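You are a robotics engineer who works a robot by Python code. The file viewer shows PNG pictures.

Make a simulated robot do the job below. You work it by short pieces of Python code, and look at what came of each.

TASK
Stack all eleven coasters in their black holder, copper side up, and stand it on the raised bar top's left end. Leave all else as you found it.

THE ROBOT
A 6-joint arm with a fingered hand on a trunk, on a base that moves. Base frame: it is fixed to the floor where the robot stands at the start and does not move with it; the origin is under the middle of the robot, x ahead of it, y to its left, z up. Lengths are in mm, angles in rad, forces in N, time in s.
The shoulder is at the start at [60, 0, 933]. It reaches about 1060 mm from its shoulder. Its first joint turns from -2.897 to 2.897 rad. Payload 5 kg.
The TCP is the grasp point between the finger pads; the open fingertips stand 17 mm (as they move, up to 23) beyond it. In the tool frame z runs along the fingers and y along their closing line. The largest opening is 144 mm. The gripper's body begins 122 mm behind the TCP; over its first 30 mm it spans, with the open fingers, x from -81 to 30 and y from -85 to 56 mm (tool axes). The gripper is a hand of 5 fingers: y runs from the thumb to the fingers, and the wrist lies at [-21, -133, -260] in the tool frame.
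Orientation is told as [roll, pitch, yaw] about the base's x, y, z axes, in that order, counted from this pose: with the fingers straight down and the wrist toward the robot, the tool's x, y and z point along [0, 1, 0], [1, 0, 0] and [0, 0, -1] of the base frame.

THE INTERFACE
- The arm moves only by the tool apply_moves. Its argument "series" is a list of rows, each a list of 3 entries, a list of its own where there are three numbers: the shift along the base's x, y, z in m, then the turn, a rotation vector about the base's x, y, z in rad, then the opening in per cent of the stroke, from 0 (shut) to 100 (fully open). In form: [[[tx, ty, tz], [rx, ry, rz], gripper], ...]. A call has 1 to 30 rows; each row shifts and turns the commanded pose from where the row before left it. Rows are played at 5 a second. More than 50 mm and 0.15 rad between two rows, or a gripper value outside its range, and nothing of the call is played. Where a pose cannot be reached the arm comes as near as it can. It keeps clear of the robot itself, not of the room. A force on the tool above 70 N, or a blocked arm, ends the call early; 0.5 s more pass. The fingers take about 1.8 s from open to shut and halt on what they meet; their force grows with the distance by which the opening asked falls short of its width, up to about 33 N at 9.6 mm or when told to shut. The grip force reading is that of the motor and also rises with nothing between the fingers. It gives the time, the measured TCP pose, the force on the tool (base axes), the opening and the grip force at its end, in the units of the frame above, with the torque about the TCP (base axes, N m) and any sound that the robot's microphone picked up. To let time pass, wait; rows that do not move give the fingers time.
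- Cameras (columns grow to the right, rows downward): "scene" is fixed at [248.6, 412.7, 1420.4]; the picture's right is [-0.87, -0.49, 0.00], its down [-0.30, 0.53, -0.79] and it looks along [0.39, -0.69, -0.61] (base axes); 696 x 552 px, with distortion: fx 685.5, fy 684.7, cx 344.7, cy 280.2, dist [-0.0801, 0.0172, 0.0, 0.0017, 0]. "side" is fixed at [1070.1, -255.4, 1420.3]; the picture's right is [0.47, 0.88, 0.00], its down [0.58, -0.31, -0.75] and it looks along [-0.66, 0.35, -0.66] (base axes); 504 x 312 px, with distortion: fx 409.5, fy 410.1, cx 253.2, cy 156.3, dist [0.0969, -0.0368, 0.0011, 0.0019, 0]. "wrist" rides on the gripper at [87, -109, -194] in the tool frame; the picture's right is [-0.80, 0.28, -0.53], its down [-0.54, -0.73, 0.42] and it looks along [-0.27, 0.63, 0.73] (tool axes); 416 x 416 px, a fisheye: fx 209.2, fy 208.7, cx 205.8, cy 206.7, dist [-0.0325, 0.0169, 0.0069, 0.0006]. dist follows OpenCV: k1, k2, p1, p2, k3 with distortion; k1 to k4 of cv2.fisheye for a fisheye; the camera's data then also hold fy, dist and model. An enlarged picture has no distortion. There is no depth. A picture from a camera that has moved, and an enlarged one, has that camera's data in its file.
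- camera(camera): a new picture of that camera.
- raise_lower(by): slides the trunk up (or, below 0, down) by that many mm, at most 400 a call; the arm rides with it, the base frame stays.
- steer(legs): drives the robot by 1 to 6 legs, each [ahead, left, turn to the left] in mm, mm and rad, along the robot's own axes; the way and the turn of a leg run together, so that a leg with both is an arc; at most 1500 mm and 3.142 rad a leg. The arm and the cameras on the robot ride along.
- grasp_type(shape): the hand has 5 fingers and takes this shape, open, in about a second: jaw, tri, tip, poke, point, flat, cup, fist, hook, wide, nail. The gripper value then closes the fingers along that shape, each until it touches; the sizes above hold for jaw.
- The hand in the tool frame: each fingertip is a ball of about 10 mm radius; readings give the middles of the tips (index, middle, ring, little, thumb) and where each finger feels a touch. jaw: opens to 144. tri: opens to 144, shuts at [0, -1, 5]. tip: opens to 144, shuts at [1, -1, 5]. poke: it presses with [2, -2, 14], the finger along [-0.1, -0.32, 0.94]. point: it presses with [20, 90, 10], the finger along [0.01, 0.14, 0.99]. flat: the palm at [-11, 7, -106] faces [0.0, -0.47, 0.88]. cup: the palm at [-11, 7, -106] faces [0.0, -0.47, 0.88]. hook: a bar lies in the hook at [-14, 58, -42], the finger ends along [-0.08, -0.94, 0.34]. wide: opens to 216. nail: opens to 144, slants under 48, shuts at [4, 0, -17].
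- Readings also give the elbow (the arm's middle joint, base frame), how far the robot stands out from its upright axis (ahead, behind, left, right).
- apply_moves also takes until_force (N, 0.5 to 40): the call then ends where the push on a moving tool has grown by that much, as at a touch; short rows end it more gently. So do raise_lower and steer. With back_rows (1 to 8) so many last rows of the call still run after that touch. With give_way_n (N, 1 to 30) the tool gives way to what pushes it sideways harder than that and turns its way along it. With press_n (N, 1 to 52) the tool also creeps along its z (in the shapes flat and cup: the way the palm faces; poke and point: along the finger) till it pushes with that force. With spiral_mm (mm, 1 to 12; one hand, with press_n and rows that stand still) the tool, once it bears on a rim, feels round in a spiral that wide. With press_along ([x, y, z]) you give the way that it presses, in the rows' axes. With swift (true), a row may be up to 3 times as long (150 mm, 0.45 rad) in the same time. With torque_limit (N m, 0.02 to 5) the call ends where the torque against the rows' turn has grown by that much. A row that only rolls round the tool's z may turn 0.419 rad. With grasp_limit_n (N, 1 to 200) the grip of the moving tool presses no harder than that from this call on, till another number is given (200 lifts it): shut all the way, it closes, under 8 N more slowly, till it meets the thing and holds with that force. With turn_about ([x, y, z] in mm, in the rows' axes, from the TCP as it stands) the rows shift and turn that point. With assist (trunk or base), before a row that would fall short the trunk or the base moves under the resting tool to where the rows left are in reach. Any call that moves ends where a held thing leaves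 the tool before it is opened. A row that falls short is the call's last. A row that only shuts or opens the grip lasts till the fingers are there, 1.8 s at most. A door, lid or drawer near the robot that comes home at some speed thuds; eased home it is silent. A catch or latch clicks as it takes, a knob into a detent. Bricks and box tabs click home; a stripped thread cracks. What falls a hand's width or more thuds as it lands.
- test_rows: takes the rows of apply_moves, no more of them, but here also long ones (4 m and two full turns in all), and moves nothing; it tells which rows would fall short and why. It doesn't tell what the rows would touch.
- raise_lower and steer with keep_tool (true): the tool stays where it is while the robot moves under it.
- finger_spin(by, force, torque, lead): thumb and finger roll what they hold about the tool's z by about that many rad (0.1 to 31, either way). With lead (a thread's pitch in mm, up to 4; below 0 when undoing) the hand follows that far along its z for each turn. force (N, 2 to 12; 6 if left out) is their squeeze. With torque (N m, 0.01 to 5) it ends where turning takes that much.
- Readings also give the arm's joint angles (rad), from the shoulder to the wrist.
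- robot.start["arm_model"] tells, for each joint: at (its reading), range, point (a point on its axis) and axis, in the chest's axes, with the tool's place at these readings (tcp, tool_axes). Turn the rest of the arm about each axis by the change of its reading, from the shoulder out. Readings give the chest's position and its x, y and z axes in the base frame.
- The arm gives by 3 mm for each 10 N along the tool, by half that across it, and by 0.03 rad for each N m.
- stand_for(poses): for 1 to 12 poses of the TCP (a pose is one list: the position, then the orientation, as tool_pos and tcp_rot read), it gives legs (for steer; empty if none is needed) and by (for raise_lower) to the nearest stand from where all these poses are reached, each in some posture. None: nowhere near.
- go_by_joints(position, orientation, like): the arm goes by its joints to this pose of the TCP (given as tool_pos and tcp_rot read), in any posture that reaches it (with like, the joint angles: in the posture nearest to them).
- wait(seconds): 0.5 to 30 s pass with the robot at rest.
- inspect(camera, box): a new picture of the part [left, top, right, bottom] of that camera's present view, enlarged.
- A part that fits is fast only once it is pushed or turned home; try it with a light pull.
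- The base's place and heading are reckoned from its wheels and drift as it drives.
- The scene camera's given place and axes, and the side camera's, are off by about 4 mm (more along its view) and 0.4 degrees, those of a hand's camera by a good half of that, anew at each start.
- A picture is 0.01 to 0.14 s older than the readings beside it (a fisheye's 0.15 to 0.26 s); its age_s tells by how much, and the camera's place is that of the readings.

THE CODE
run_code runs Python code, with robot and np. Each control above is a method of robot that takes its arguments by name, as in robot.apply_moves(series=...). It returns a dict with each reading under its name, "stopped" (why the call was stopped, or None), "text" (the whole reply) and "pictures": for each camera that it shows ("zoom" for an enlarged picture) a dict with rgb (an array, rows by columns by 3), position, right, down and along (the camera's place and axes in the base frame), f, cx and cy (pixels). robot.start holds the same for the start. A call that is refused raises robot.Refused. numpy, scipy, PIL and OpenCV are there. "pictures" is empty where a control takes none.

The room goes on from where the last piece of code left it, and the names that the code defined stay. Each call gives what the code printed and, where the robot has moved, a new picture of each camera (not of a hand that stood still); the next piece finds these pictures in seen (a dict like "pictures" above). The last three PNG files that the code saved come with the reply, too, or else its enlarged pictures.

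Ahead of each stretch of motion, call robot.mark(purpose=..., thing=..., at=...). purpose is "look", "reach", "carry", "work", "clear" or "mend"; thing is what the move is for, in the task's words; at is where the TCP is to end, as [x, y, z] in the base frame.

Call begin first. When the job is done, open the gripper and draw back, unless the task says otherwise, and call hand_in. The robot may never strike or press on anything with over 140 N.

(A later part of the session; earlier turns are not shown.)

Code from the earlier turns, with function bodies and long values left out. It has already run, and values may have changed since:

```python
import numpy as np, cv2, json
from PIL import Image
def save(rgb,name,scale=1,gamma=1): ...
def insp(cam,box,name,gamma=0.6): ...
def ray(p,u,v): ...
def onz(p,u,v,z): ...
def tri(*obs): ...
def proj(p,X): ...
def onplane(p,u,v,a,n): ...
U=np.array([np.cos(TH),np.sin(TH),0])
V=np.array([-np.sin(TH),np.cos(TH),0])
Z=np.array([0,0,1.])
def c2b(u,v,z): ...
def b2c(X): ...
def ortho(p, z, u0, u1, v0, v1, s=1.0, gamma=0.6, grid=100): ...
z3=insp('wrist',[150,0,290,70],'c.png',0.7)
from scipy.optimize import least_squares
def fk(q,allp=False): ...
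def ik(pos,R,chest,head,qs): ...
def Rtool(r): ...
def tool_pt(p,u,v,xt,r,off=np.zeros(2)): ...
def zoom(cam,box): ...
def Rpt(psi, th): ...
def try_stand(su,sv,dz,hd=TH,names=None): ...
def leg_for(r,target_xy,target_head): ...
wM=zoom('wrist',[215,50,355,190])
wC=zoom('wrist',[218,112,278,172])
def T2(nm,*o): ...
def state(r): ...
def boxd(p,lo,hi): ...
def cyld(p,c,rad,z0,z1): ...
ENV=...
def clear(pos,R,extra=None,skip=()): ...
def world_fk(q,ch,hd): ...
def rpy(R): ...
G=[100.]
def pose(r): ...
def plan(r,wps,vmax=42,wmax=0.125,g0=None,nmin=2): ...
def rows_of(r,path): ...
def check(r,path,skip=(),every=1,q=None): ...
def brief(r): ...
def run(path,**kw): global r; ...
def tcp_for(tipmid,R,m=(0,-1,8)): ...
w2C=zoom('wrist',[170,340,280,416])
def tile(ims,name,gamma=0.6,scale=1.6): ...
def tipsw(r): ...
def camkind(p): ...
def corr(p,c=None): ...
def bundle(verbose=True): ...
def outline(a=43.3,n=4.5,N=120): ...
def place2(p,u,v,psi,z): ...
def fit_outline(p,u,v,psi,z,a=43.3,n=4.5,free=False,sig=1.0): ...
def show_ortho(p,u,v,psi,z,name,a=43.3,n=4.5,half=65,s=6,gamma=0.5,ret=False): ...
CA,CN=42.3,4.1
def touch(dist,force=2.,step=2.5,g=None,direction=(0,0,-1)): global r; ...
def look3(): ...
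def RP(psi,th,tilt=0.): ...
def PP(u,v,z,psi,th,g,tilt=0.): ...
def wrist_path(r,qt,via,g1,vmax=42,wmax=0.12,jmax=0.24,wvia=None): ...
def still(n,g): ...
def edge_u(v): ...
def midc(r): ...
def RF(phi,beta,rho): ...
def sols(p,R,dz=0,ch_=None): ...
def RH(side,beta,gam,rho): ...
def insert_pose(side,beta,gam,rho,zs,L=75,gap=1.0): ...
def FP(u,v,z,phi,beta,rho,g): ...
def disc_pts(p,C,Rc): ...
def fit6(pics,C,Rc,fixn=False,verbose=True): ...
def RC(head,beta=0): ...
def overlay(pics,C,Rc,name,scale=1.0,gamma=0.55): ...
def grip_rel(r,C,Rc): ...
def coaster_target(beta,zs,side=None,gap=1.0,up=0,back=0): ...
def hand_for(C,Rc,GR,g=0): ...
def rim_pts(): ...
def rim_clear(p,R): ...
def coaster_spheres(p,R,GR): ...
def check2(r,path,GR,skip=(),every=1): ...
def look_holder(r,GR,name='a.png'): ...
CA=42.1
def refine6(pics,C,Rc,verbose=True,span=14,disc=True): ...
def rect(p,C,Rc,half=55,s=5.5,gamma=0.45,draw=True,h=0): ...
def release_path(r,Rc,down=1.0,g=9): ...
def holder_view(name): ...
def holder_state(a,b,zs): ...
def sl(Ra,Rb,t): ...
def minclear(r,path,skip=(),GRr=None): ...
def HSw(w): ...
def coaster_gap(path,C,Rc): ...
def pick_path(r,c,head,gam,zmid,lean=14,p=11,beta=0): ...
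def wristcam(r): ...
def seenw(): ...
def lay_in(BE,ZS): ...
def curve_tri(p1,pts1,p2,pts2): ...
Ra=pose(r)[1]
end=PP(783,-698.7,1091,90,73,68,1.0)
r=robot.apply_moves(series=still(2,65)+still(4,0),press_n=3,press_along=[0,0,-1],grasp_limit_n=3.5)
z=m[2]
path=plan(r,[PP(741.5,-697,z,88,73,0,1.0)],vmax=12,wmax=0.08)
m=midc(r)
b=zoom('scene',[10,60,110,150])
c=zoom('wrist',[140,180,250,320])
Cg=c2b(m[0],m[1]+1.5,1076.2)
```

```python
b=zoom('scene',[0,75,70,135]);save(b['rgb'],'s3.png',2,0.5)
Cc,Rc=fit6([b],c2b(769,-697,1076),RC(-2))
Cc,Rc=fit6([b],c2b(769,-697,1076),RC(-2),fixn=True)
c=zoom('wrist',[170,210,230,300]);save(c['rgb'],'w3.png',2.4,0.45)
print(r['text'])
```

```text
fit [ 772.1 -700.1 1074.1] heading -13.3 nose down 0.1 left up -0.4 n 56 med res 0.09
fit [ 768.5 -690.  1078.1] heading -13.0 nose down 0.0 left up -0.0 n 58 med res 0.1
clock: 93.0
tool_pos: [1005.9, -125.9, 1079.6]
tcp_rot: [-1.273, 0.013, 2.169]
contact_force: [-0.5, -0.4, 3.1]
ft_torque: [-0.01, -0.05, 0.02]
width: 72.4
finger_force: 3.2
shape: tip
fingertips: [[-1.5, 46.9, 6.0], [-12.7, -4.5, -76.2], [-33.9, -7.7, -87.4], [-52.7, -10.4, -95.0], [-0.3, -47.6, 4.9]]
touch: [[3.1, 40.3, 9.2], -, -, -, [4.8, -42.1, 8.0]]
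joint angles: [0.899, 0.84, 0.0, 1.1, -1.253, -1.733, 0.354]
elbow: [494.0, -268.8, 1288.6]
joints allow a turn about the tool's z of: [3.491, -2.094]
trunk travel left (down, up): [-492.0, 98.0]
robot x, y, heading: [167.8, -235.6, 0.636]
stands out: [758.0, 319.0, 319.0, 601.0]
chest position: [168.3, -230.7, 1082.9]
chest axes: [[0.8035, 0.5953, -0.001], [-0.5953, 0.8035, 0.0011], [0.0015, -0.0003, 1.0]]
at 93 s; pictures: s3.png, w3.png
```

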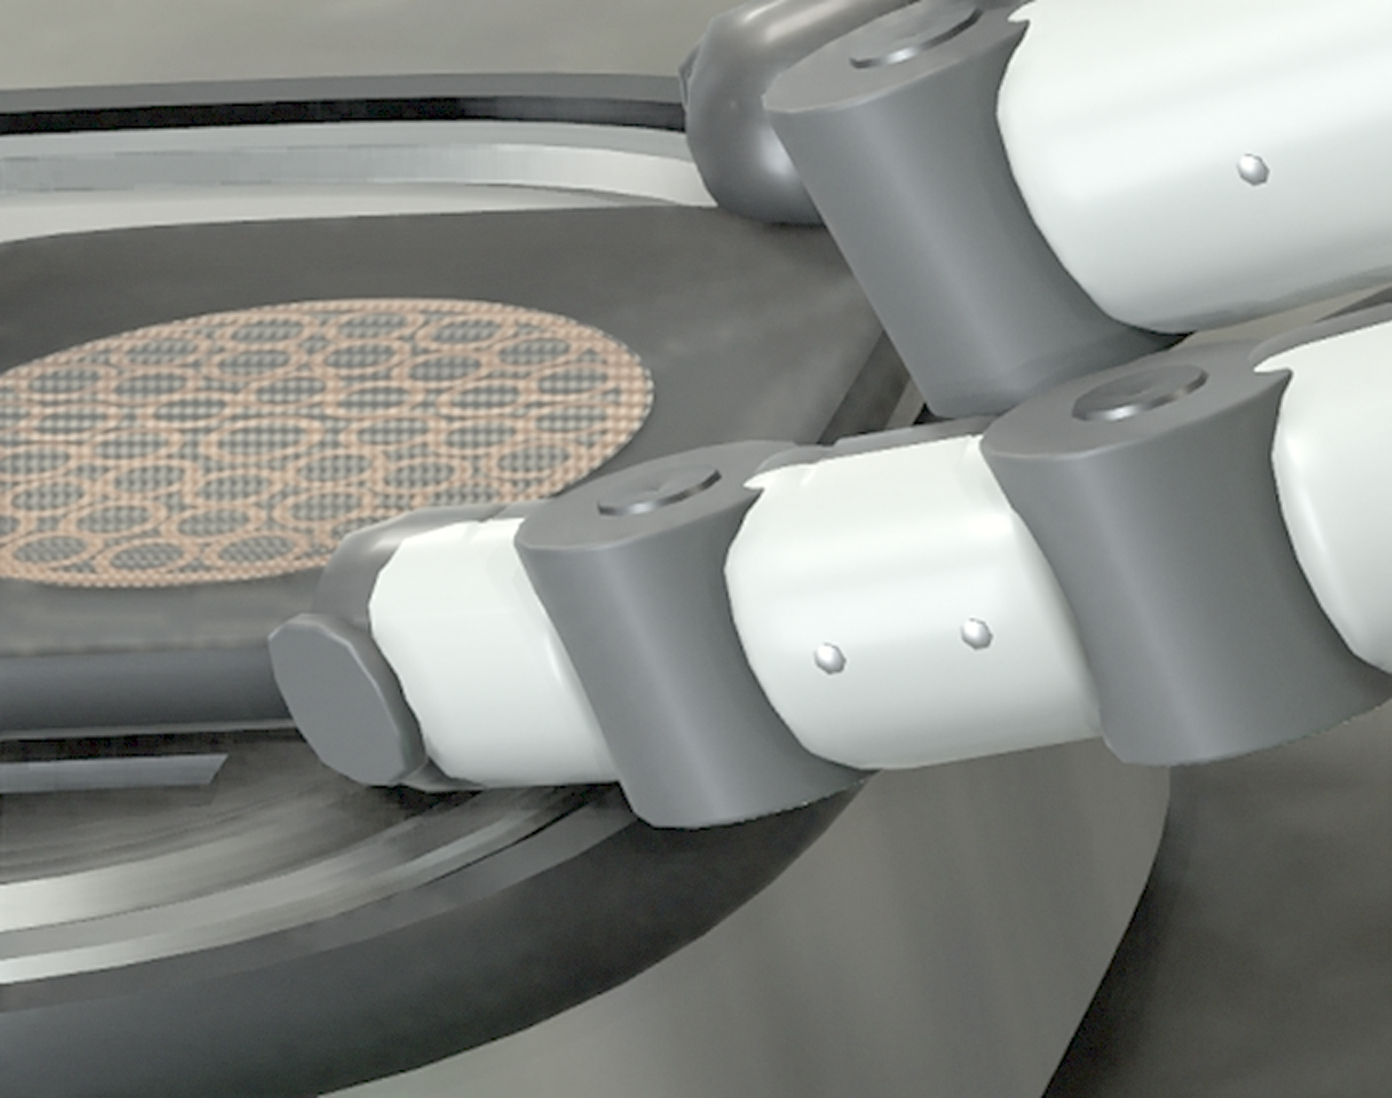

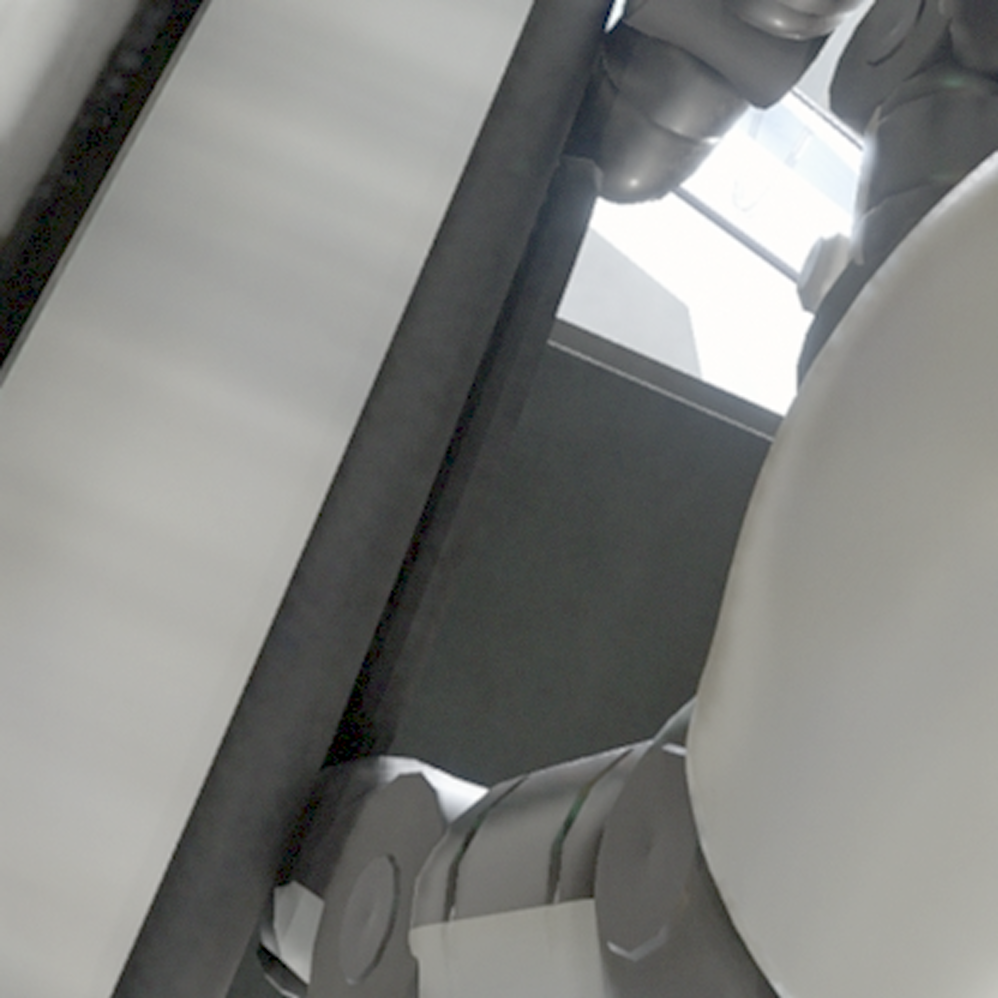

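```python
robot.mark(purpose='mend',thing='third coaster, pulled over the tray\'s rim',at=PP(742,-698,1079,89,73,0)[0].tolist())
p,R=pose(r)
path=[(p+[0,0,1],R,60),(p+[0,0,2],R,64)]+plan(r,[PP(760,-699,1081,89,73,64,1.0),PP(772,-699,1078.3,89,73,64,1.0)],vmax=14,g0=64)
run(path);print(midc(r))
b=zoom('scene',[0,75,70,135]);overlay([b],c2b(771,-698.5,1075),RC(-1),'s4.png',1.6,0.5)
```

```text
t 95.7 stop None tcp [ 766.7 -697.9 1080.6] F [-0.7  0.1  1.3] w 92.0 grip 3.5 q [0.869, 0.922, 0.0, 0.953, -1.265, -1.723, 0.421]
 tips(tool) [-0.5, 54.9, 6.7] [-0.8, -55.6, 5.6] index [ 774.6 -643.3 1078.2] thumb [ 770.9 -753.7 1080.5]
 > touch: [[8.2, 55.7, 8.4], -, -, -, -]
[ 771.69 -699.09 1079.25]
at 96 s; pictures: scene, wrist, side, s4.png
```

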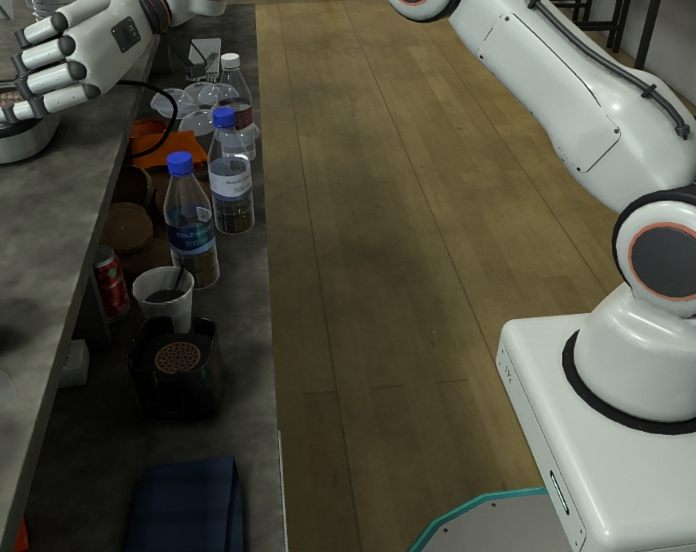

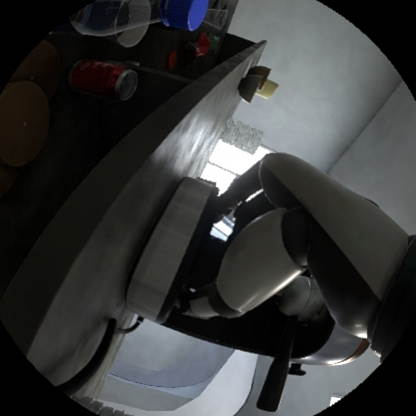

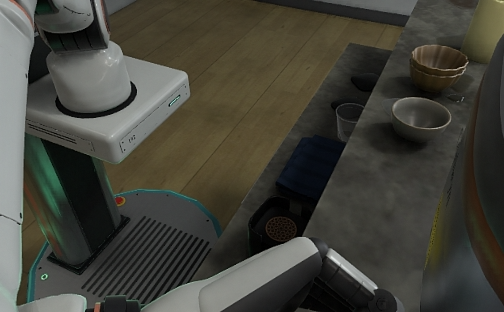

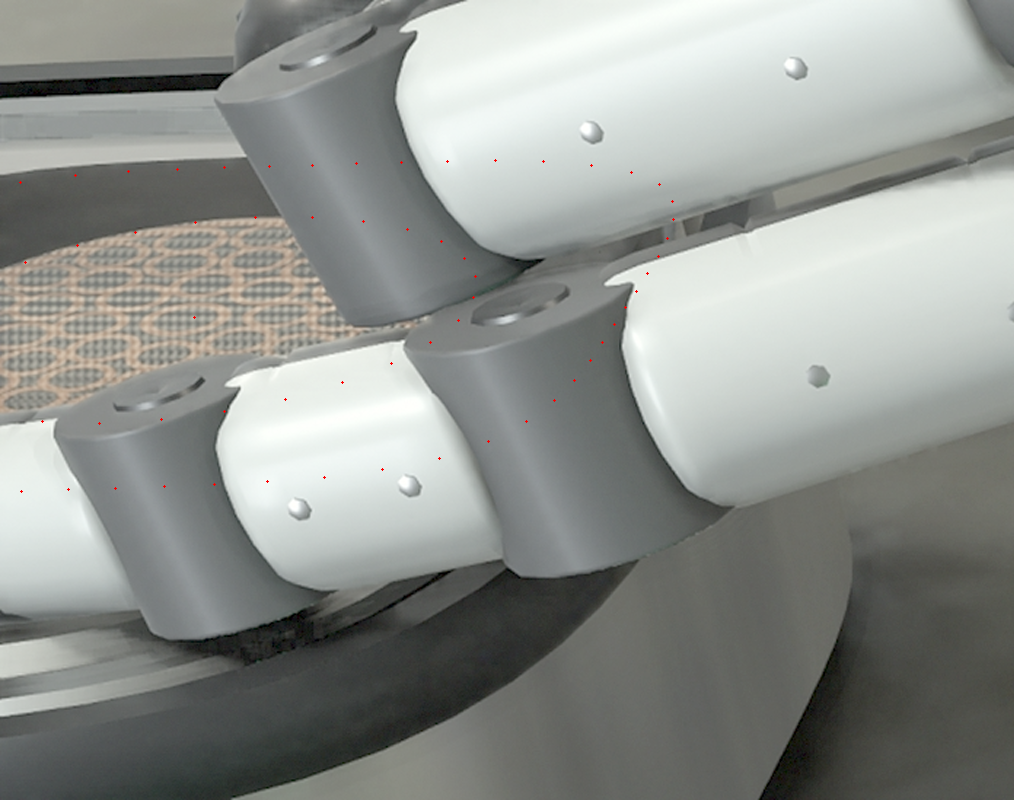

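```python
def crow(du,dv,dz,g): return [(c2b(du,dv,dz)/1000).tolist(),[0,0,0],g]
rows=[crow(-5,0,-1.5,62),crow(0,0,0,0),crow(-3,0,2.2,0),crow(-10,0,0.8,0),crow(-10,0,-1.2,0),crow(-4,0,-0.8,0)]
r=robot.apply_moves(series=rows,grasp_limit_n=8);G[0]=0;brief(r);print(midc(r))
b=zoom('scene',[0,75,80,140]);Cc,Rc=fit6([b],c2b(750,-698.5,1075),RC(-1))
overlay([b],Cc,Rc,'s4.png',1.6,0.5)
c=zoom('wrist',[165,200,235,305]);save(c['rgb'],'w3.png',2.2,0.45)
```

```text
t 97.4 stop None tcp [ 735.3 -696.3 1083.6] F [1.2 3.7 8.5] w 54.2 grip 7.8 q [0.902, 0.845, 0.0, 1.086, -1.25, -1.747, 0.365]
 tips(tool) [-1.9, 36.9, 4.2] [-3.5, -32.8, 2.5] index [ 740.8 -659.5 1083.6] thumb [ 737.9 -729.1 1086.7]
 > touch: [[4.1, 35.1, 8.9], -, -, -, [7.1, -33.4, 5.3]]
[ 740.32 -697.44 1082.29]
fit [ 774.1 -708.7 1071.8] heading -9.5 nose down -0.1 left up -0.6 n 38 med res 0.07
at 97 s; pictures: scene, wrist, side, s4.png, w3.png
```

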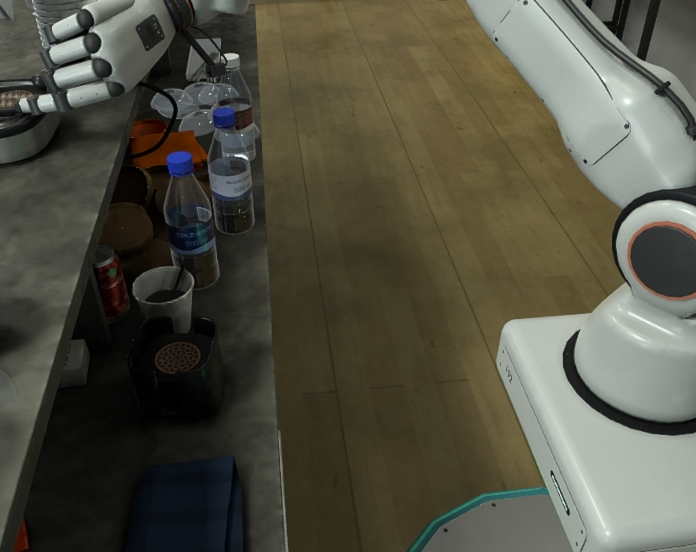

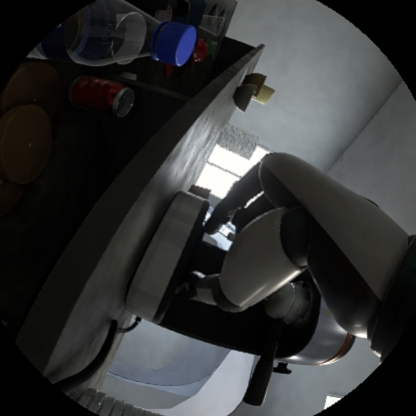

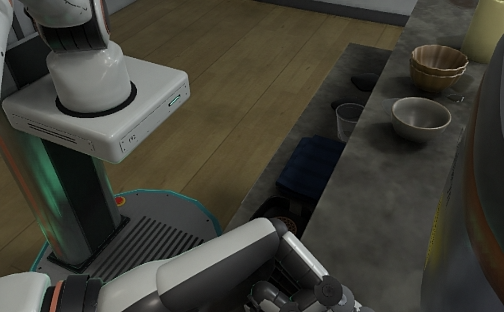

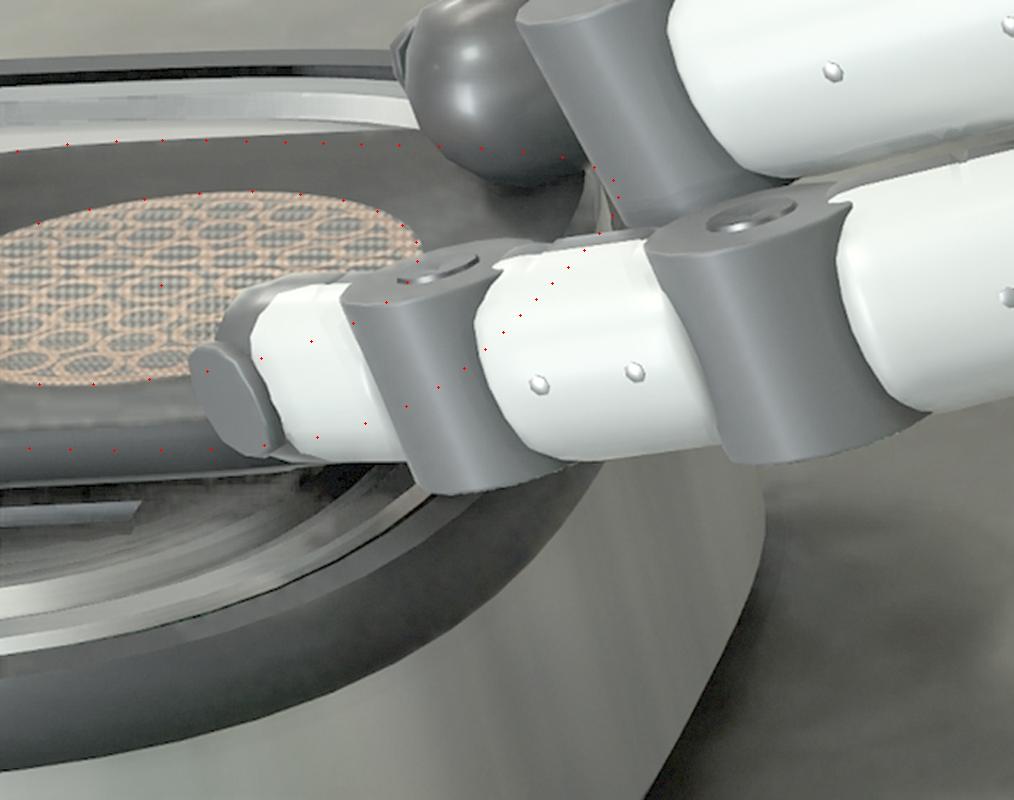

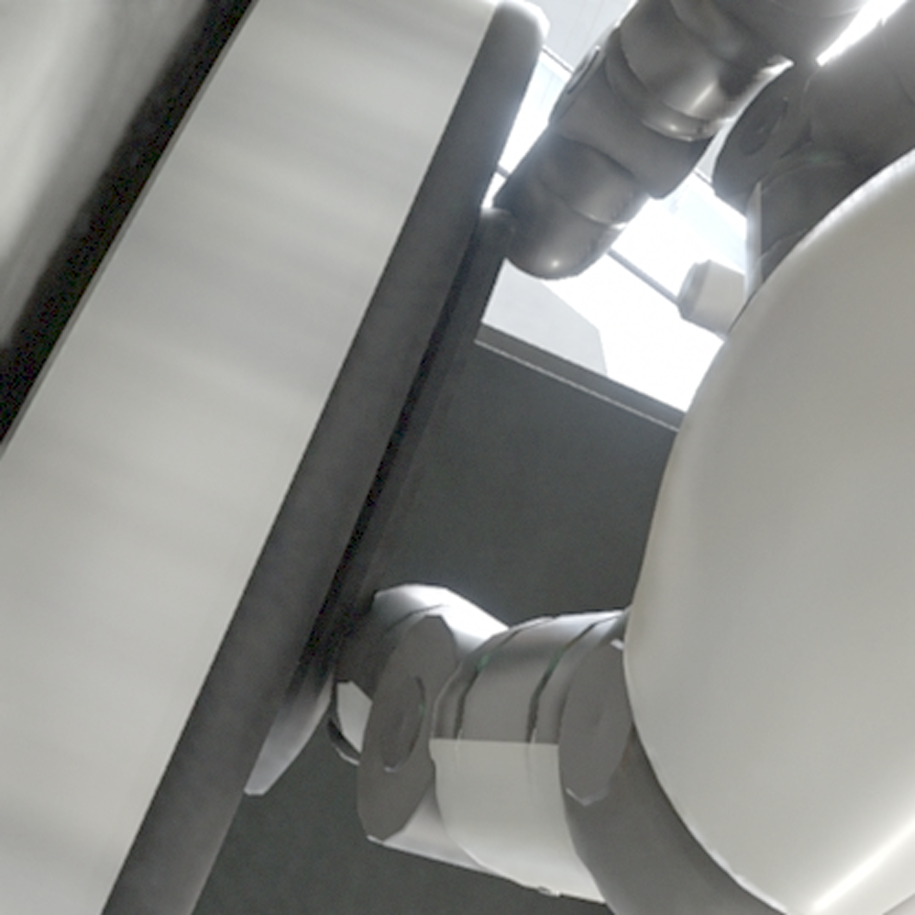

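```python
def frontal(p,u,v0,v1,z0,z1,s=10,gamma=0.4):
    vv=np.arange(v1,v0,-1/s);zz=np.arange(z1,z0,-1/s);VV,ZZ=np.meshgrid(vv,zz)
    X=u*U+VV[...,None]*V+ZZ[...,None]*Z;q=proj(corr(p),X.reshape(-1,3)).reshape(*VV.shape,2).astype(np.float32)
    im=cv2.remap(p['rgb'],q[...,0],q[...,1],cv2.INTER_CUBIC);im=(255*(im/255.)**gamma).astype(np.uint8).copy()
    for g in range(int(z0),int(z1)):
        if g%5==0: y=int((z1-g)*s);im[y,::8]=(0,255,255);cv2.putText(im,str(g),(2,y-2),0,0.45,(255,255,0),1)
    for g in range(int(v0),int(v1)):
        if g%20==0: x=int((v1-g)*s);im[::8,x]=(0,255,255);cv2.putText(im,str(g),(x+2,12),0,0.45,(255,255,0),1)
    return im
c2=zoom('wrist',[170,225,215,280])
print(b2c(corr(c2)['position']))
Image.fromarray(np.vstack([frontal(c,728,-770,-630,1052,1092),frontal(c2,728,-770,-630,1052,1092)])).save('f1.png')
b2=zoom('scene',[0,70,90,170])
Image.fromarray(np.hstack([ortho(corr(b2),1020,700,800,-790,-590,4,0.55,grid=10),ortho(corr(b2),1069.5,700,800,-790,-590,4,0.55,grid=10)])).save('f2.png')
```

```text
[ 524.25 -798.11 1056.03]
at 97 s; pictures: f1.png, f2.png
```

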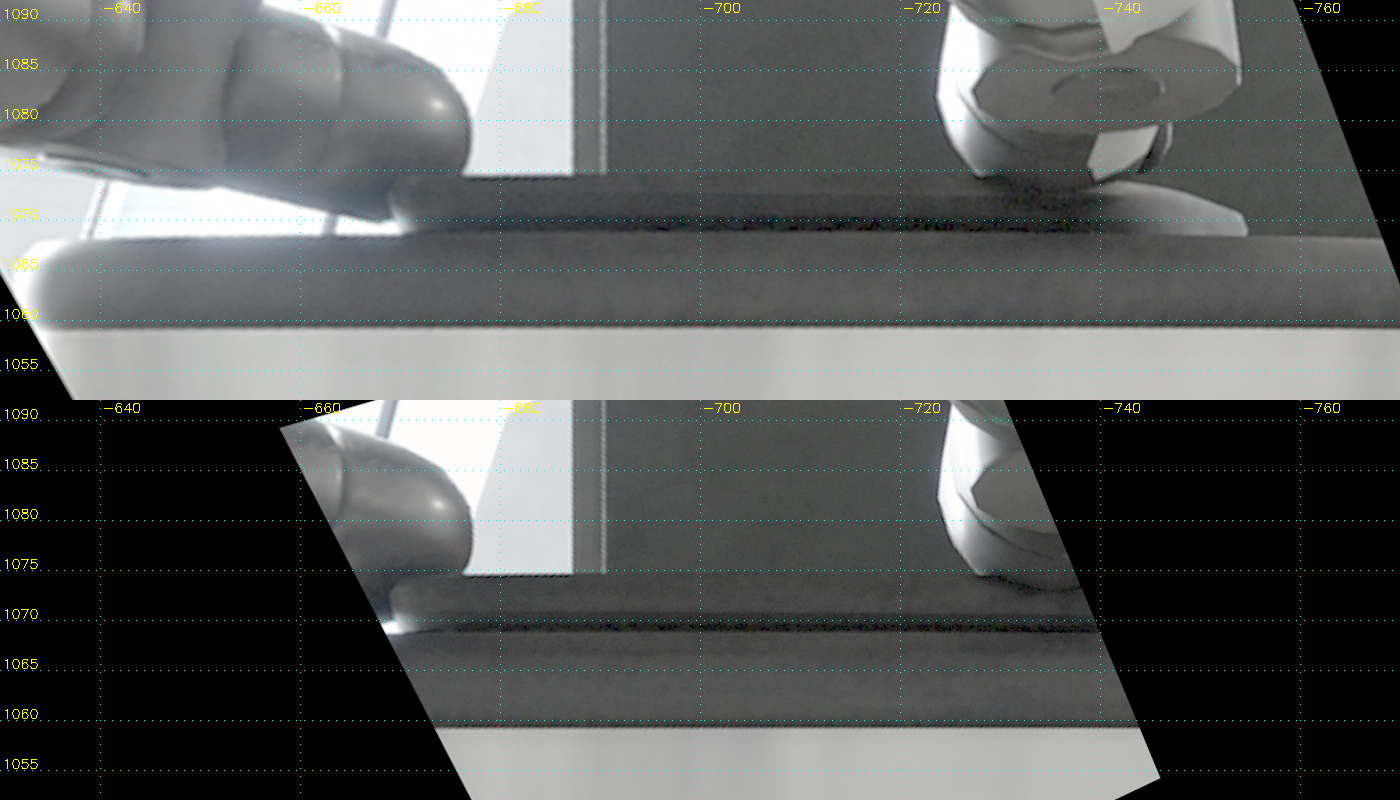

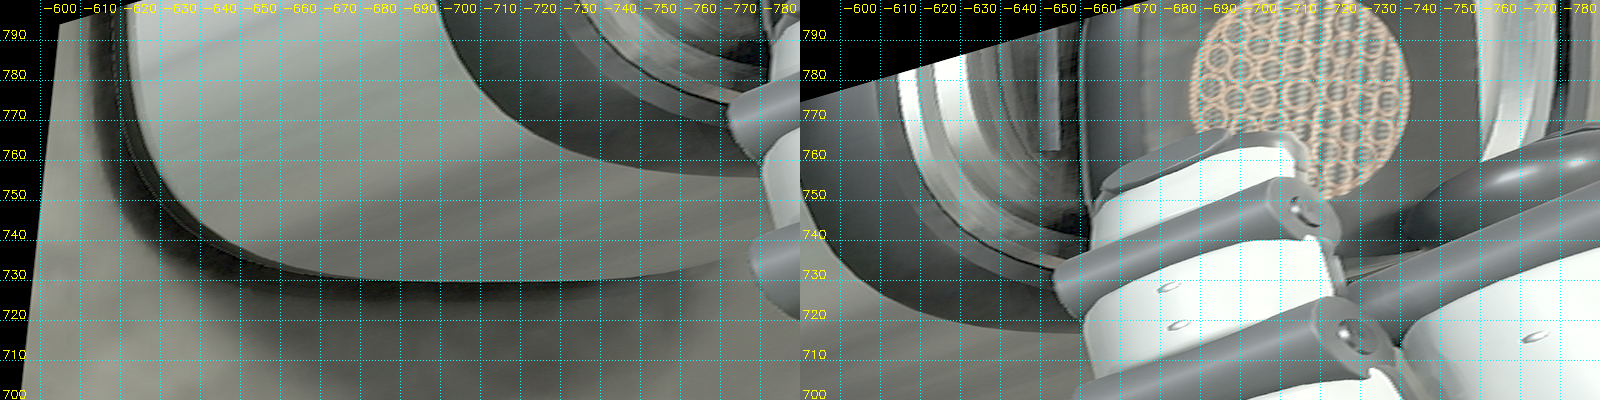

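```python
Cc=c2b(771.5,-699.5,1075.2);Rc=RC(-1)
def finger_gaps(P_,R_,w,C,Rc):
    s=HSw(w);o,_=outline(CA,CN,400);pts=np.vstack([np.c_[o*k,np.zeros(400)] for k in(1,.9,.8,.7)])@Rc.T+C;out=[]
    for i,j in((0,2),(1,5)):
        t=np.linspace(0,1,25)[:,None];c_=P_+(s[i,:3]*(1-t)+s[j,:3]*t)@R_.T
        out.append((np.linalg.norm(c_[:,None]-pts[None],axis=2).min(1)-s[i,3]).min())
    return np.array(out)
HS=HSw(26)
for psi in(72,76,80,84):
  for th in(64,68):
    s_=least_squares(lambda x:finger_gaps(*PP(822,-700,x[0],psi,th,18,x[1])[:2],26,Cc,Rc),[1083,3],diff_step=1e-4)
    P_=PP(822,-700,s_.x[0],psi,th,18,s_.x[1]);tips=b2c(P_[0]+HS[:2,:3]@P_[1].T)
    print(psi,th,s_.x.round(1),tips.round(0).tolist(),sols(P_[0],P_[1])[-1:],clear(P_[0]+[0,0,8],P_[1],skip=('mbase',)))
```

```text
72 64 [1082.4    8.9] [[829.0, -679.0, 1077.0], [814.0, -720.0, 1086.0]] [array([ 0.73,  0.77,  1.07, -1.62, -1.17,  0.43])] [('wand', (3, 11)), ('pf', (8, 14)), ('mhead', (16, 19))]
72 68 [1083.     7.5] [[829.0, -679.0, 1078.0], [814.0, -720.0, 1086.0]] [array([ 0.74,  0.77,  1.13, -1.51, -1.17,  0.3 ])] [('wand', (3, 11)), ('pf', (10, 14)), ('mback', (24, 0))]
76 64 [1082.8    7. ] [[827.0, -678.0, 1078.0], [816.0, -721.0, 1086.0]] [array([ 0.75,  0.84,  0.97, -1.58, -1.3 ,  0.49])] [('wand', (6, 9)), ('pf', (7, 14)), ('mhead', (18, 19))]
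76 68 [1083.3    5.8] [[827.0, -678.0, 1079.0], [816.0, -721.0, 1086.0]] [array([ 0.76,  0.83,  1.03, -1.48, -1.3 ,  0.37])] [('wand', (7, 9)), ('pf', (10, 14)), ('mback', (26, 0))]
80 64 [1083.     5.1] [[826.0, -678.0, 1079.0], [817.0, -721.0, 1085.0]] [array([ 0.77,  0.92,  0.84, -1.53, -1.44,  0.57])] [('pf', (7, 14)), ('wand', (9, 9)), ('mhead', (19, 19))]
80 68 [1083.4    4.2] [[826.0, -678.0, 1080.0], [817.0, -721.0, 1085.0]] [array([ 0.78,  0.9 ,  0.91, -1.45, -1.43,  0.45])] [('pf', (9, 14)), ('wand', (10, 9)), ('mback', (27, 0))]
84 64 [1083.     3.1] [[824.0, -678.0, 1080.0], [819.0, -722.0, 1085.0]] [array([ 0.79,  1.02,  0.67, -1.48, -1.59,  0.68])] [('pf', (7, 14)), ('wand', (14, 9)), ('mhead', (19, 19))]
84 68 [1083.4    2.5] [[824.0, -678.0, 1081.0], [819.0, -722.0, 1085.0]] [array([ 0.8 ,  0.99,  0.76, -1.41, -1.57,  0.56])] [('pf', (9, 14)), ('wand', (15, 9)), ('mback', (29, 0))]
at 97 s; pictures: none, as the robot has not moved
```

```python
X,e=tri((corr(w2C),652/2,308/2),(corr(wC),358/2,86/2),(corr(c),690/2.2,292/2.2));print('wand end',b2c(X),e)
wp=zoom('wrist',[255,255,345,345]);save(wp['rgb'],'p1.png',2,0.45)
Image.fromarray(frontal(wM,796,-800,-590,1100,1290,4,0.6)).save('p2.png')
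X,e=tri((corr(wM),145,281),(corr(z3),244,128));print('spout',b2c(X),e)
```

```text
wand end [ 816.61 -611.79 1121.2 ] [0.4, 1.2, 0.9]
Traceback (most recent call last):
  File "code82", line 4, in <module>
    Image.fromarray(frontal(wM,796,-800,-590,1100,1290,4,0.6)).save('p2.png')
                    ~~~~~~~^^^^^^^^^^^^^^^^^^^^^^^^^^^^^^^^^^
  File "code80", line 7, in frontal
    if g%5==0: y=int((z1-g)*s);im[y,::8]=(0,255,255);cv2.putText(im,str(g),(2,y-2),0,0.45,(255,255,0),1)
                               ~~^^^^^^^
IndexError: index 760 is out of bounds for axis 0 with size 760
at 97 s; pictures: p1.png
```

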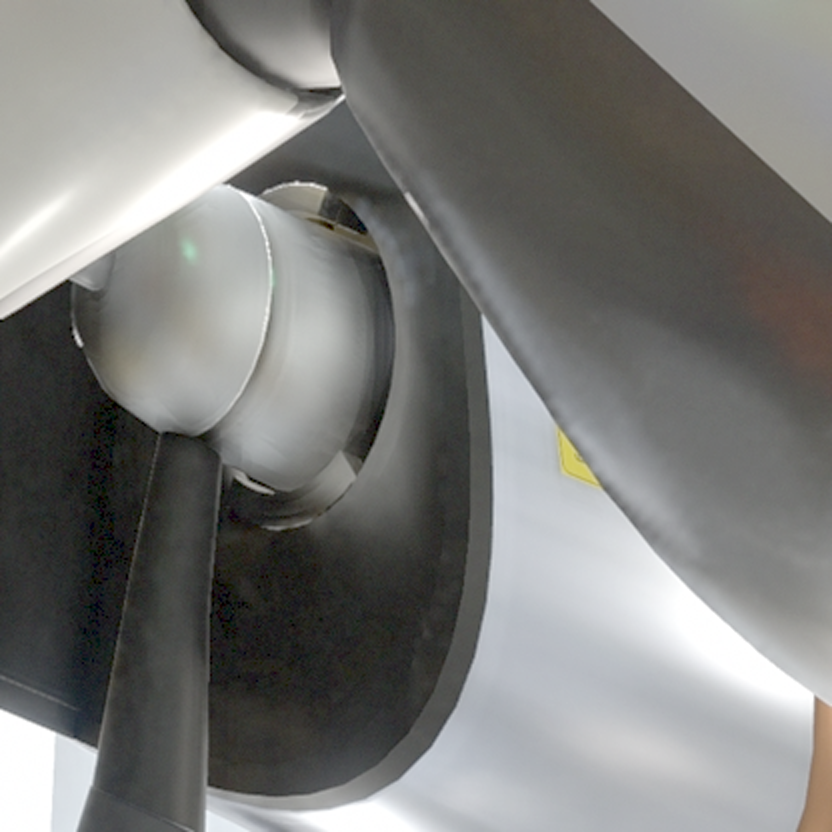

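```python
X,e=tri((corr(wM),145,281),(corr(z3),244,128));print('spout',b2c(X),e)
X,e=tri((corr(wM),188,276),(corr(wp),192/2,437/2));print('handle root',b2c(X),e)
Image.fromarray(np.hstack([frontal(wM,797,-799,-591,1101,1289,4,0.6),frontal(wp,797,-799,-591,1101,1289,4,0.5)])).save('p2.png')
```

```text
spout [ 800.2  -700.41 1192.5 ] [0.1, 0.1]
handle root [ 790.91 -728.68 1231.3 ] [2.0, 2.0]
at 97 s; pictures: p2.png
```

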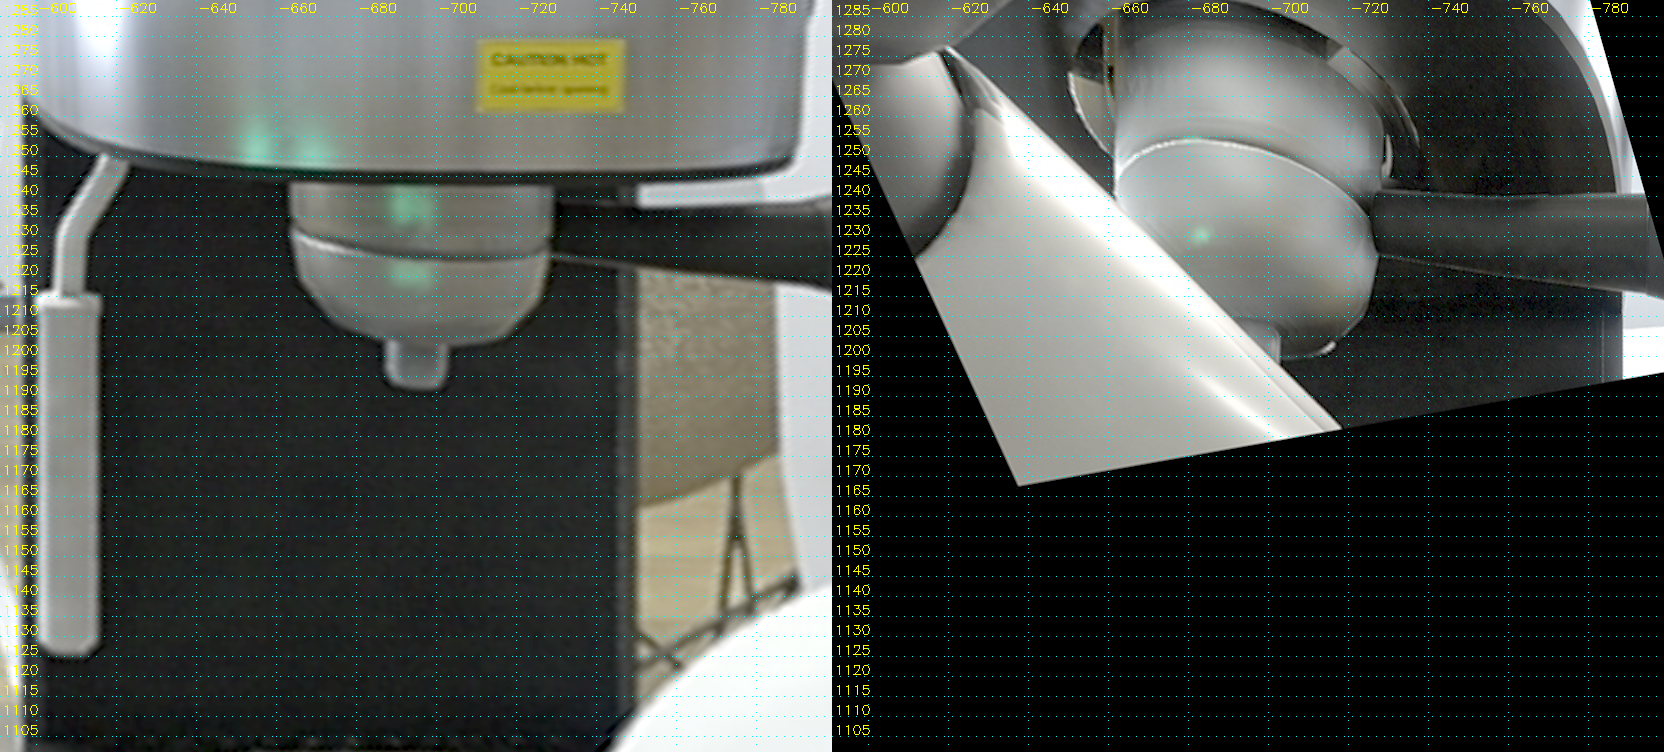

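```python
ENV.update(pf=('c',(797,-697),33,1204,1260),spout=('c',(798,-698),9,1190,1210),wand=('c',(816.6,-611.8),9,1120,1260))
HS=HSw(30)
s_=least_squares(lambda x:finger_gaps(*PP(821,-702,x[0],82,69,20,x[1])[:2],29,Cc,Rc),[1083,3],diff_step=1e-4);zh,th_=s_.x;print(s_.x)
p,R=pose(r)
path=[(p+[0,0,5],R,38),(p+[0,0,8],R,34)]+plan(r,[(p+[0,0,8],R,34),PP(790,-701,1092,84,70,20,th_),PP(815,-702,1090,82,69,20,th_),PP(821,-702,zh+1.5,82,69,20,th_)],vmax=18,g0=34)[1:]
check(r,path,skip=('mbase',))
print(robot.test_rows(series=rows_of(r,path))['text'])
```

```text
[1083.79    2.9 ]
0 [ 735. -696. 1089.] [ 0.9   0.84  1.08 -1.25 -1.75  0.37] 0.0 [('b2', (35, 25)), ('bar', (56, 0)), ('cord', (59, 25))]
1 [ 735. -696. 1092.] [ 0.9   0.84  1.08 -1.25 -1.75  0.38] 0.0 [('b2', (38, 25)), ('bar', (59, 0)), ('cord', (60, 25))]
2 [ 752. -697. 1093.] [ 0.88  0.85  1.05 -1.29 -1.69  0.39] 0.0 [('b2', (45, 25)), ('cord', (54, 25)), ('pf', (57, 14))]
3 [ 768. -698. 1093.] [ 0.86  0.86  1.01 -1.33 -1.63  0.41] 0.0 [('pf', (43, 14)), ('cord', (50, 25)), ('b2', (51, 25))]
4 [ 784. -699. 1094.] [ 0.83  0.88  0.97 -1.36 -1.57  0.43] 0.0 [('pf', (31, 14)), ('spout', (41, 14)), ('mhead', (46, 15))]
5 [ 800. -700. 1093.] [ 0.81  0.9   0.92 -1.39 -1.52  0.45] 0.0 [('pf', (25, 14)), ('spout', (27, 14)), ('wand', (32, 9))]
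6 [ 812. -700. 1091.] [ 0.8   0.93  0.87 -1.4  -1.5   0.48] 0.0 [('spout', (19, 14)), ('wand', (23, 9)), ('pf', (26, 14))]
7 [ 816. -700. 1087.] [ 0.79  0.94  0.86 -1.41 -1.5   0.48] 0.0 [('spout', (20, 14)), ('wand', (21, 9)), ('pf', (28, 15))]
every row is in reach
fingertips at the last pose, as now bent (base frame): [[1059.0, -50.0, 1079.0], [1008.0, -120.0, 1124.0], [1008.0, -122.0, 1150.0], [1008.0, -123.0, 1167.0], [1091.0, -112.0, 1086.0]]
at 97 s; pictures: scene, wrist, side
```

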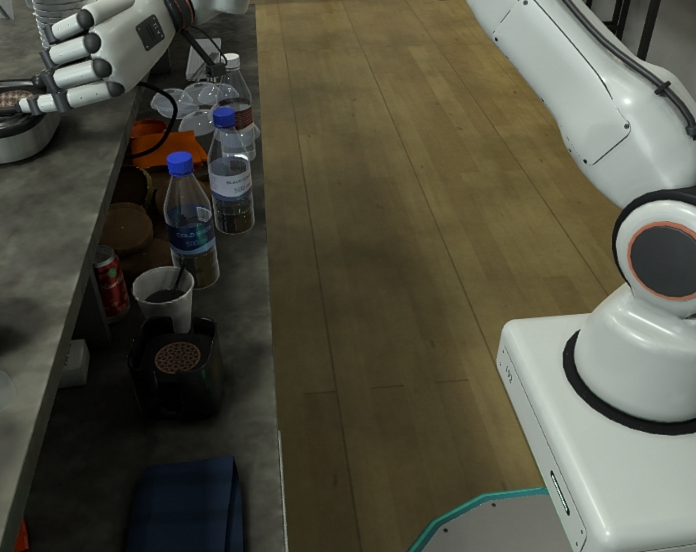

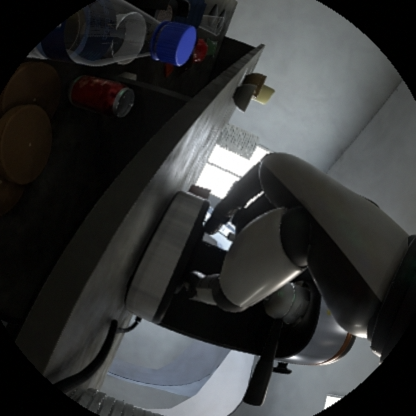

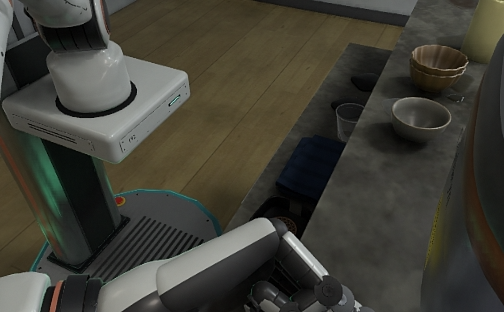

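```python
robot.mark(purpose='mend',thing='third coaster, hooked at its rear edge',at=path[-1][0].tolist())
run([(p_+[0,0,1],R_,g) for p_,R_,g in path]);print(midc(r))
c=zoom('wrist',[165,195,245,300]);save(c['rgb'],'w3.png',2.2,0.45)
b=zoom('scene',[0,55,90,140]);save(b['rgb'],'s4.png',1.5,0.5)
```

```text
t 99.5 stop None tcp [ 814.  -701.7 1084.8] F [-1.6  1.   2.9] w 28.6 grip 5.0 q [0.798, 0.939, 0.0, 0.857, -1.412, -1.501, 0.476]
 tips(tool) [1.4, 17.6, 3.3] [-0.2, -19.9, 1.8] index [ 818.9 -684.8 1081.3] thumb [ 813.  -721.7 1085.5]
 > touch: [[10.3, 19.2, -2.3], -, -, -, [9.3, -18.5, 6.0]]
[ 818.73 -703.46 1083.16]
at 100 s; pictures: scene, wrist, side, w3.png, s4.png
```

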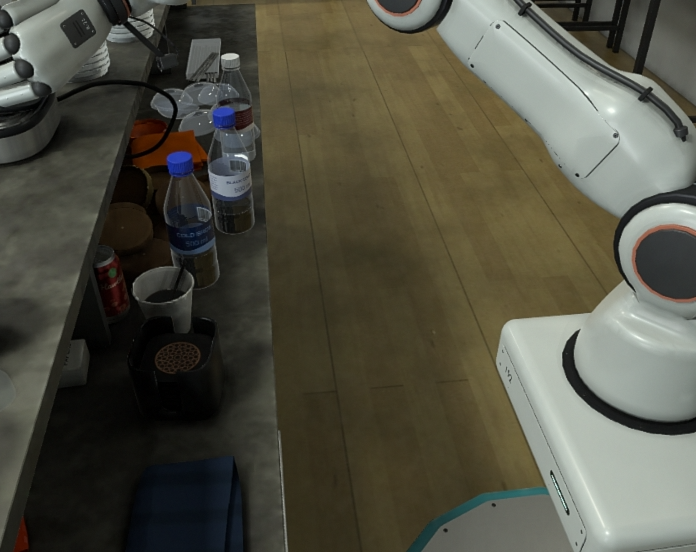

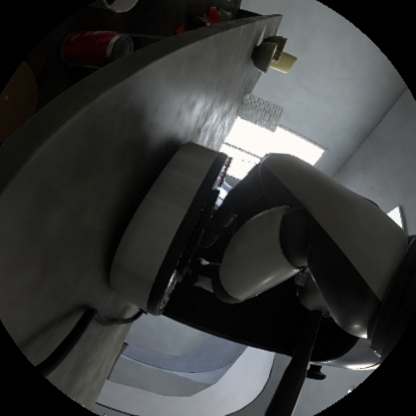

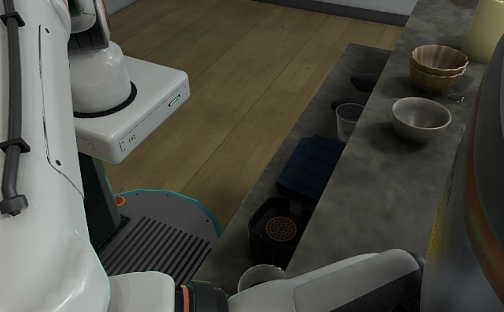

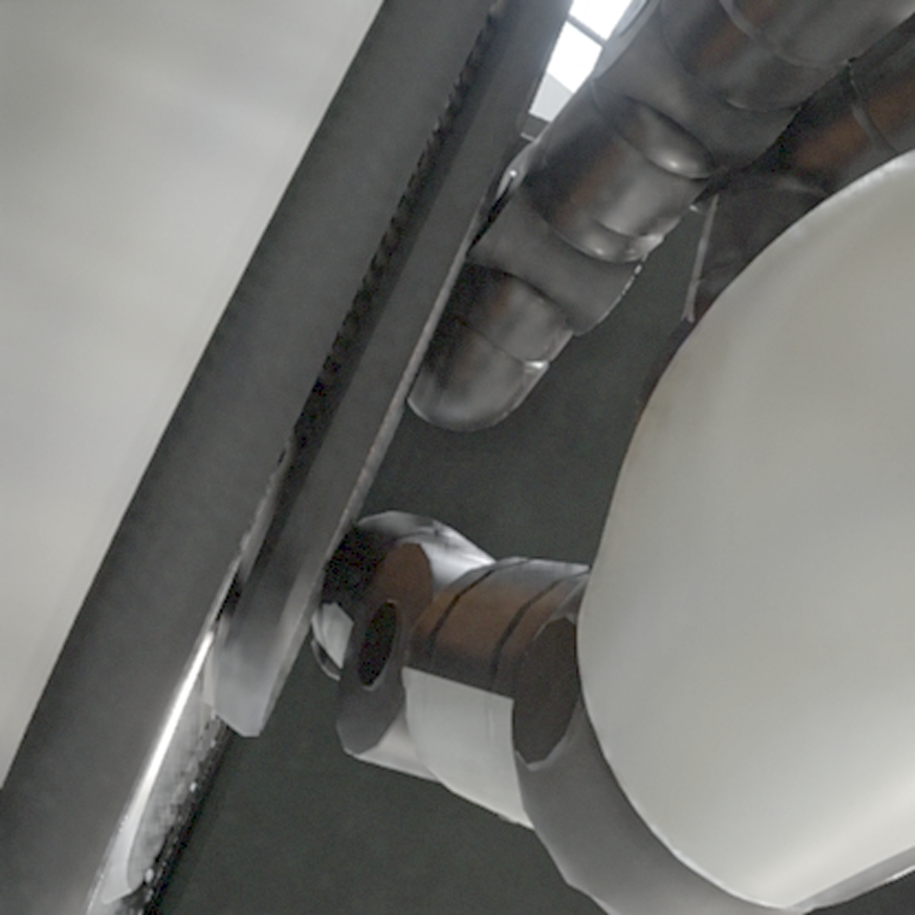

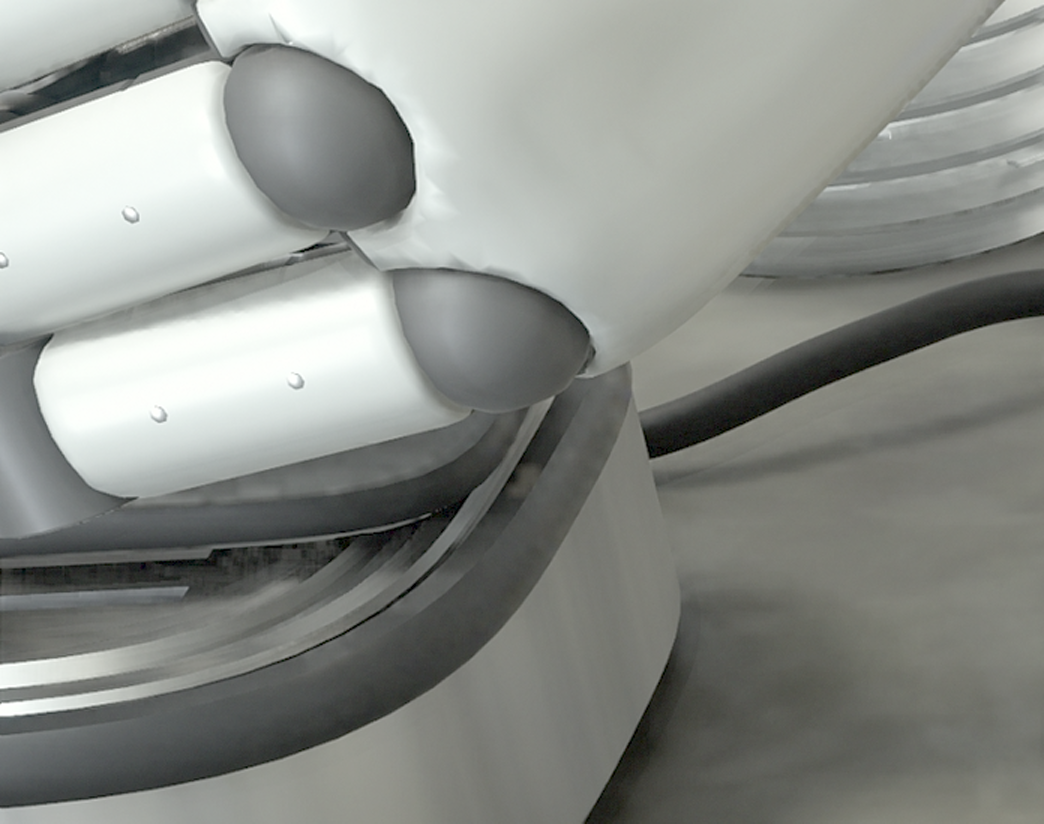

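```python
robot.mark(purpose='carry',thing='third coaster, slid to the tray\'s edge',at=(pose(r)[0]-29*U).tolist())
rows=[crow(-d,0,0,20) for d in(3,7,8,7,4)]
r=robot.apply_moves(series=rows,press_n=4,press_along=[0,0,-1]);brief(r);print(midc(r))
c=zoom('wrist',[150,170,250,320]);overlay([c],c2b(742.5,-699.5,1075.4),RC(-1),'w3.png',1.8,0.45)
b=zoom('scene',[0,65,90,150]);overlay([b],c2b(742.5,-699.5,1075.4),RC(-1),'s4.png',1.6,0.5)
```

```text
t 101.0 stop None tcp [ 787.2 -701.1 1086. ] F [ 2.6 -0.3  5.7] w 29.3 grip 0.8 q [0.826, 0.855, 0.0, 1.002, -1.386, -1.511, 0.408]
 tips(tool) [-0.3, 26.4, 7.1] [0.1, -24.8, 3.5] index [ 797.5 -676.1 1082.4] thumb [ 786.9 -726.2 1086. ]
 > touch: [[6.3, 27.2, 12.9], -, -, -, -]
[ 791.89 -702.9  1084.4 ]
at 101 s; pictures: scene, wrist, side, w3.png, s4.png
```

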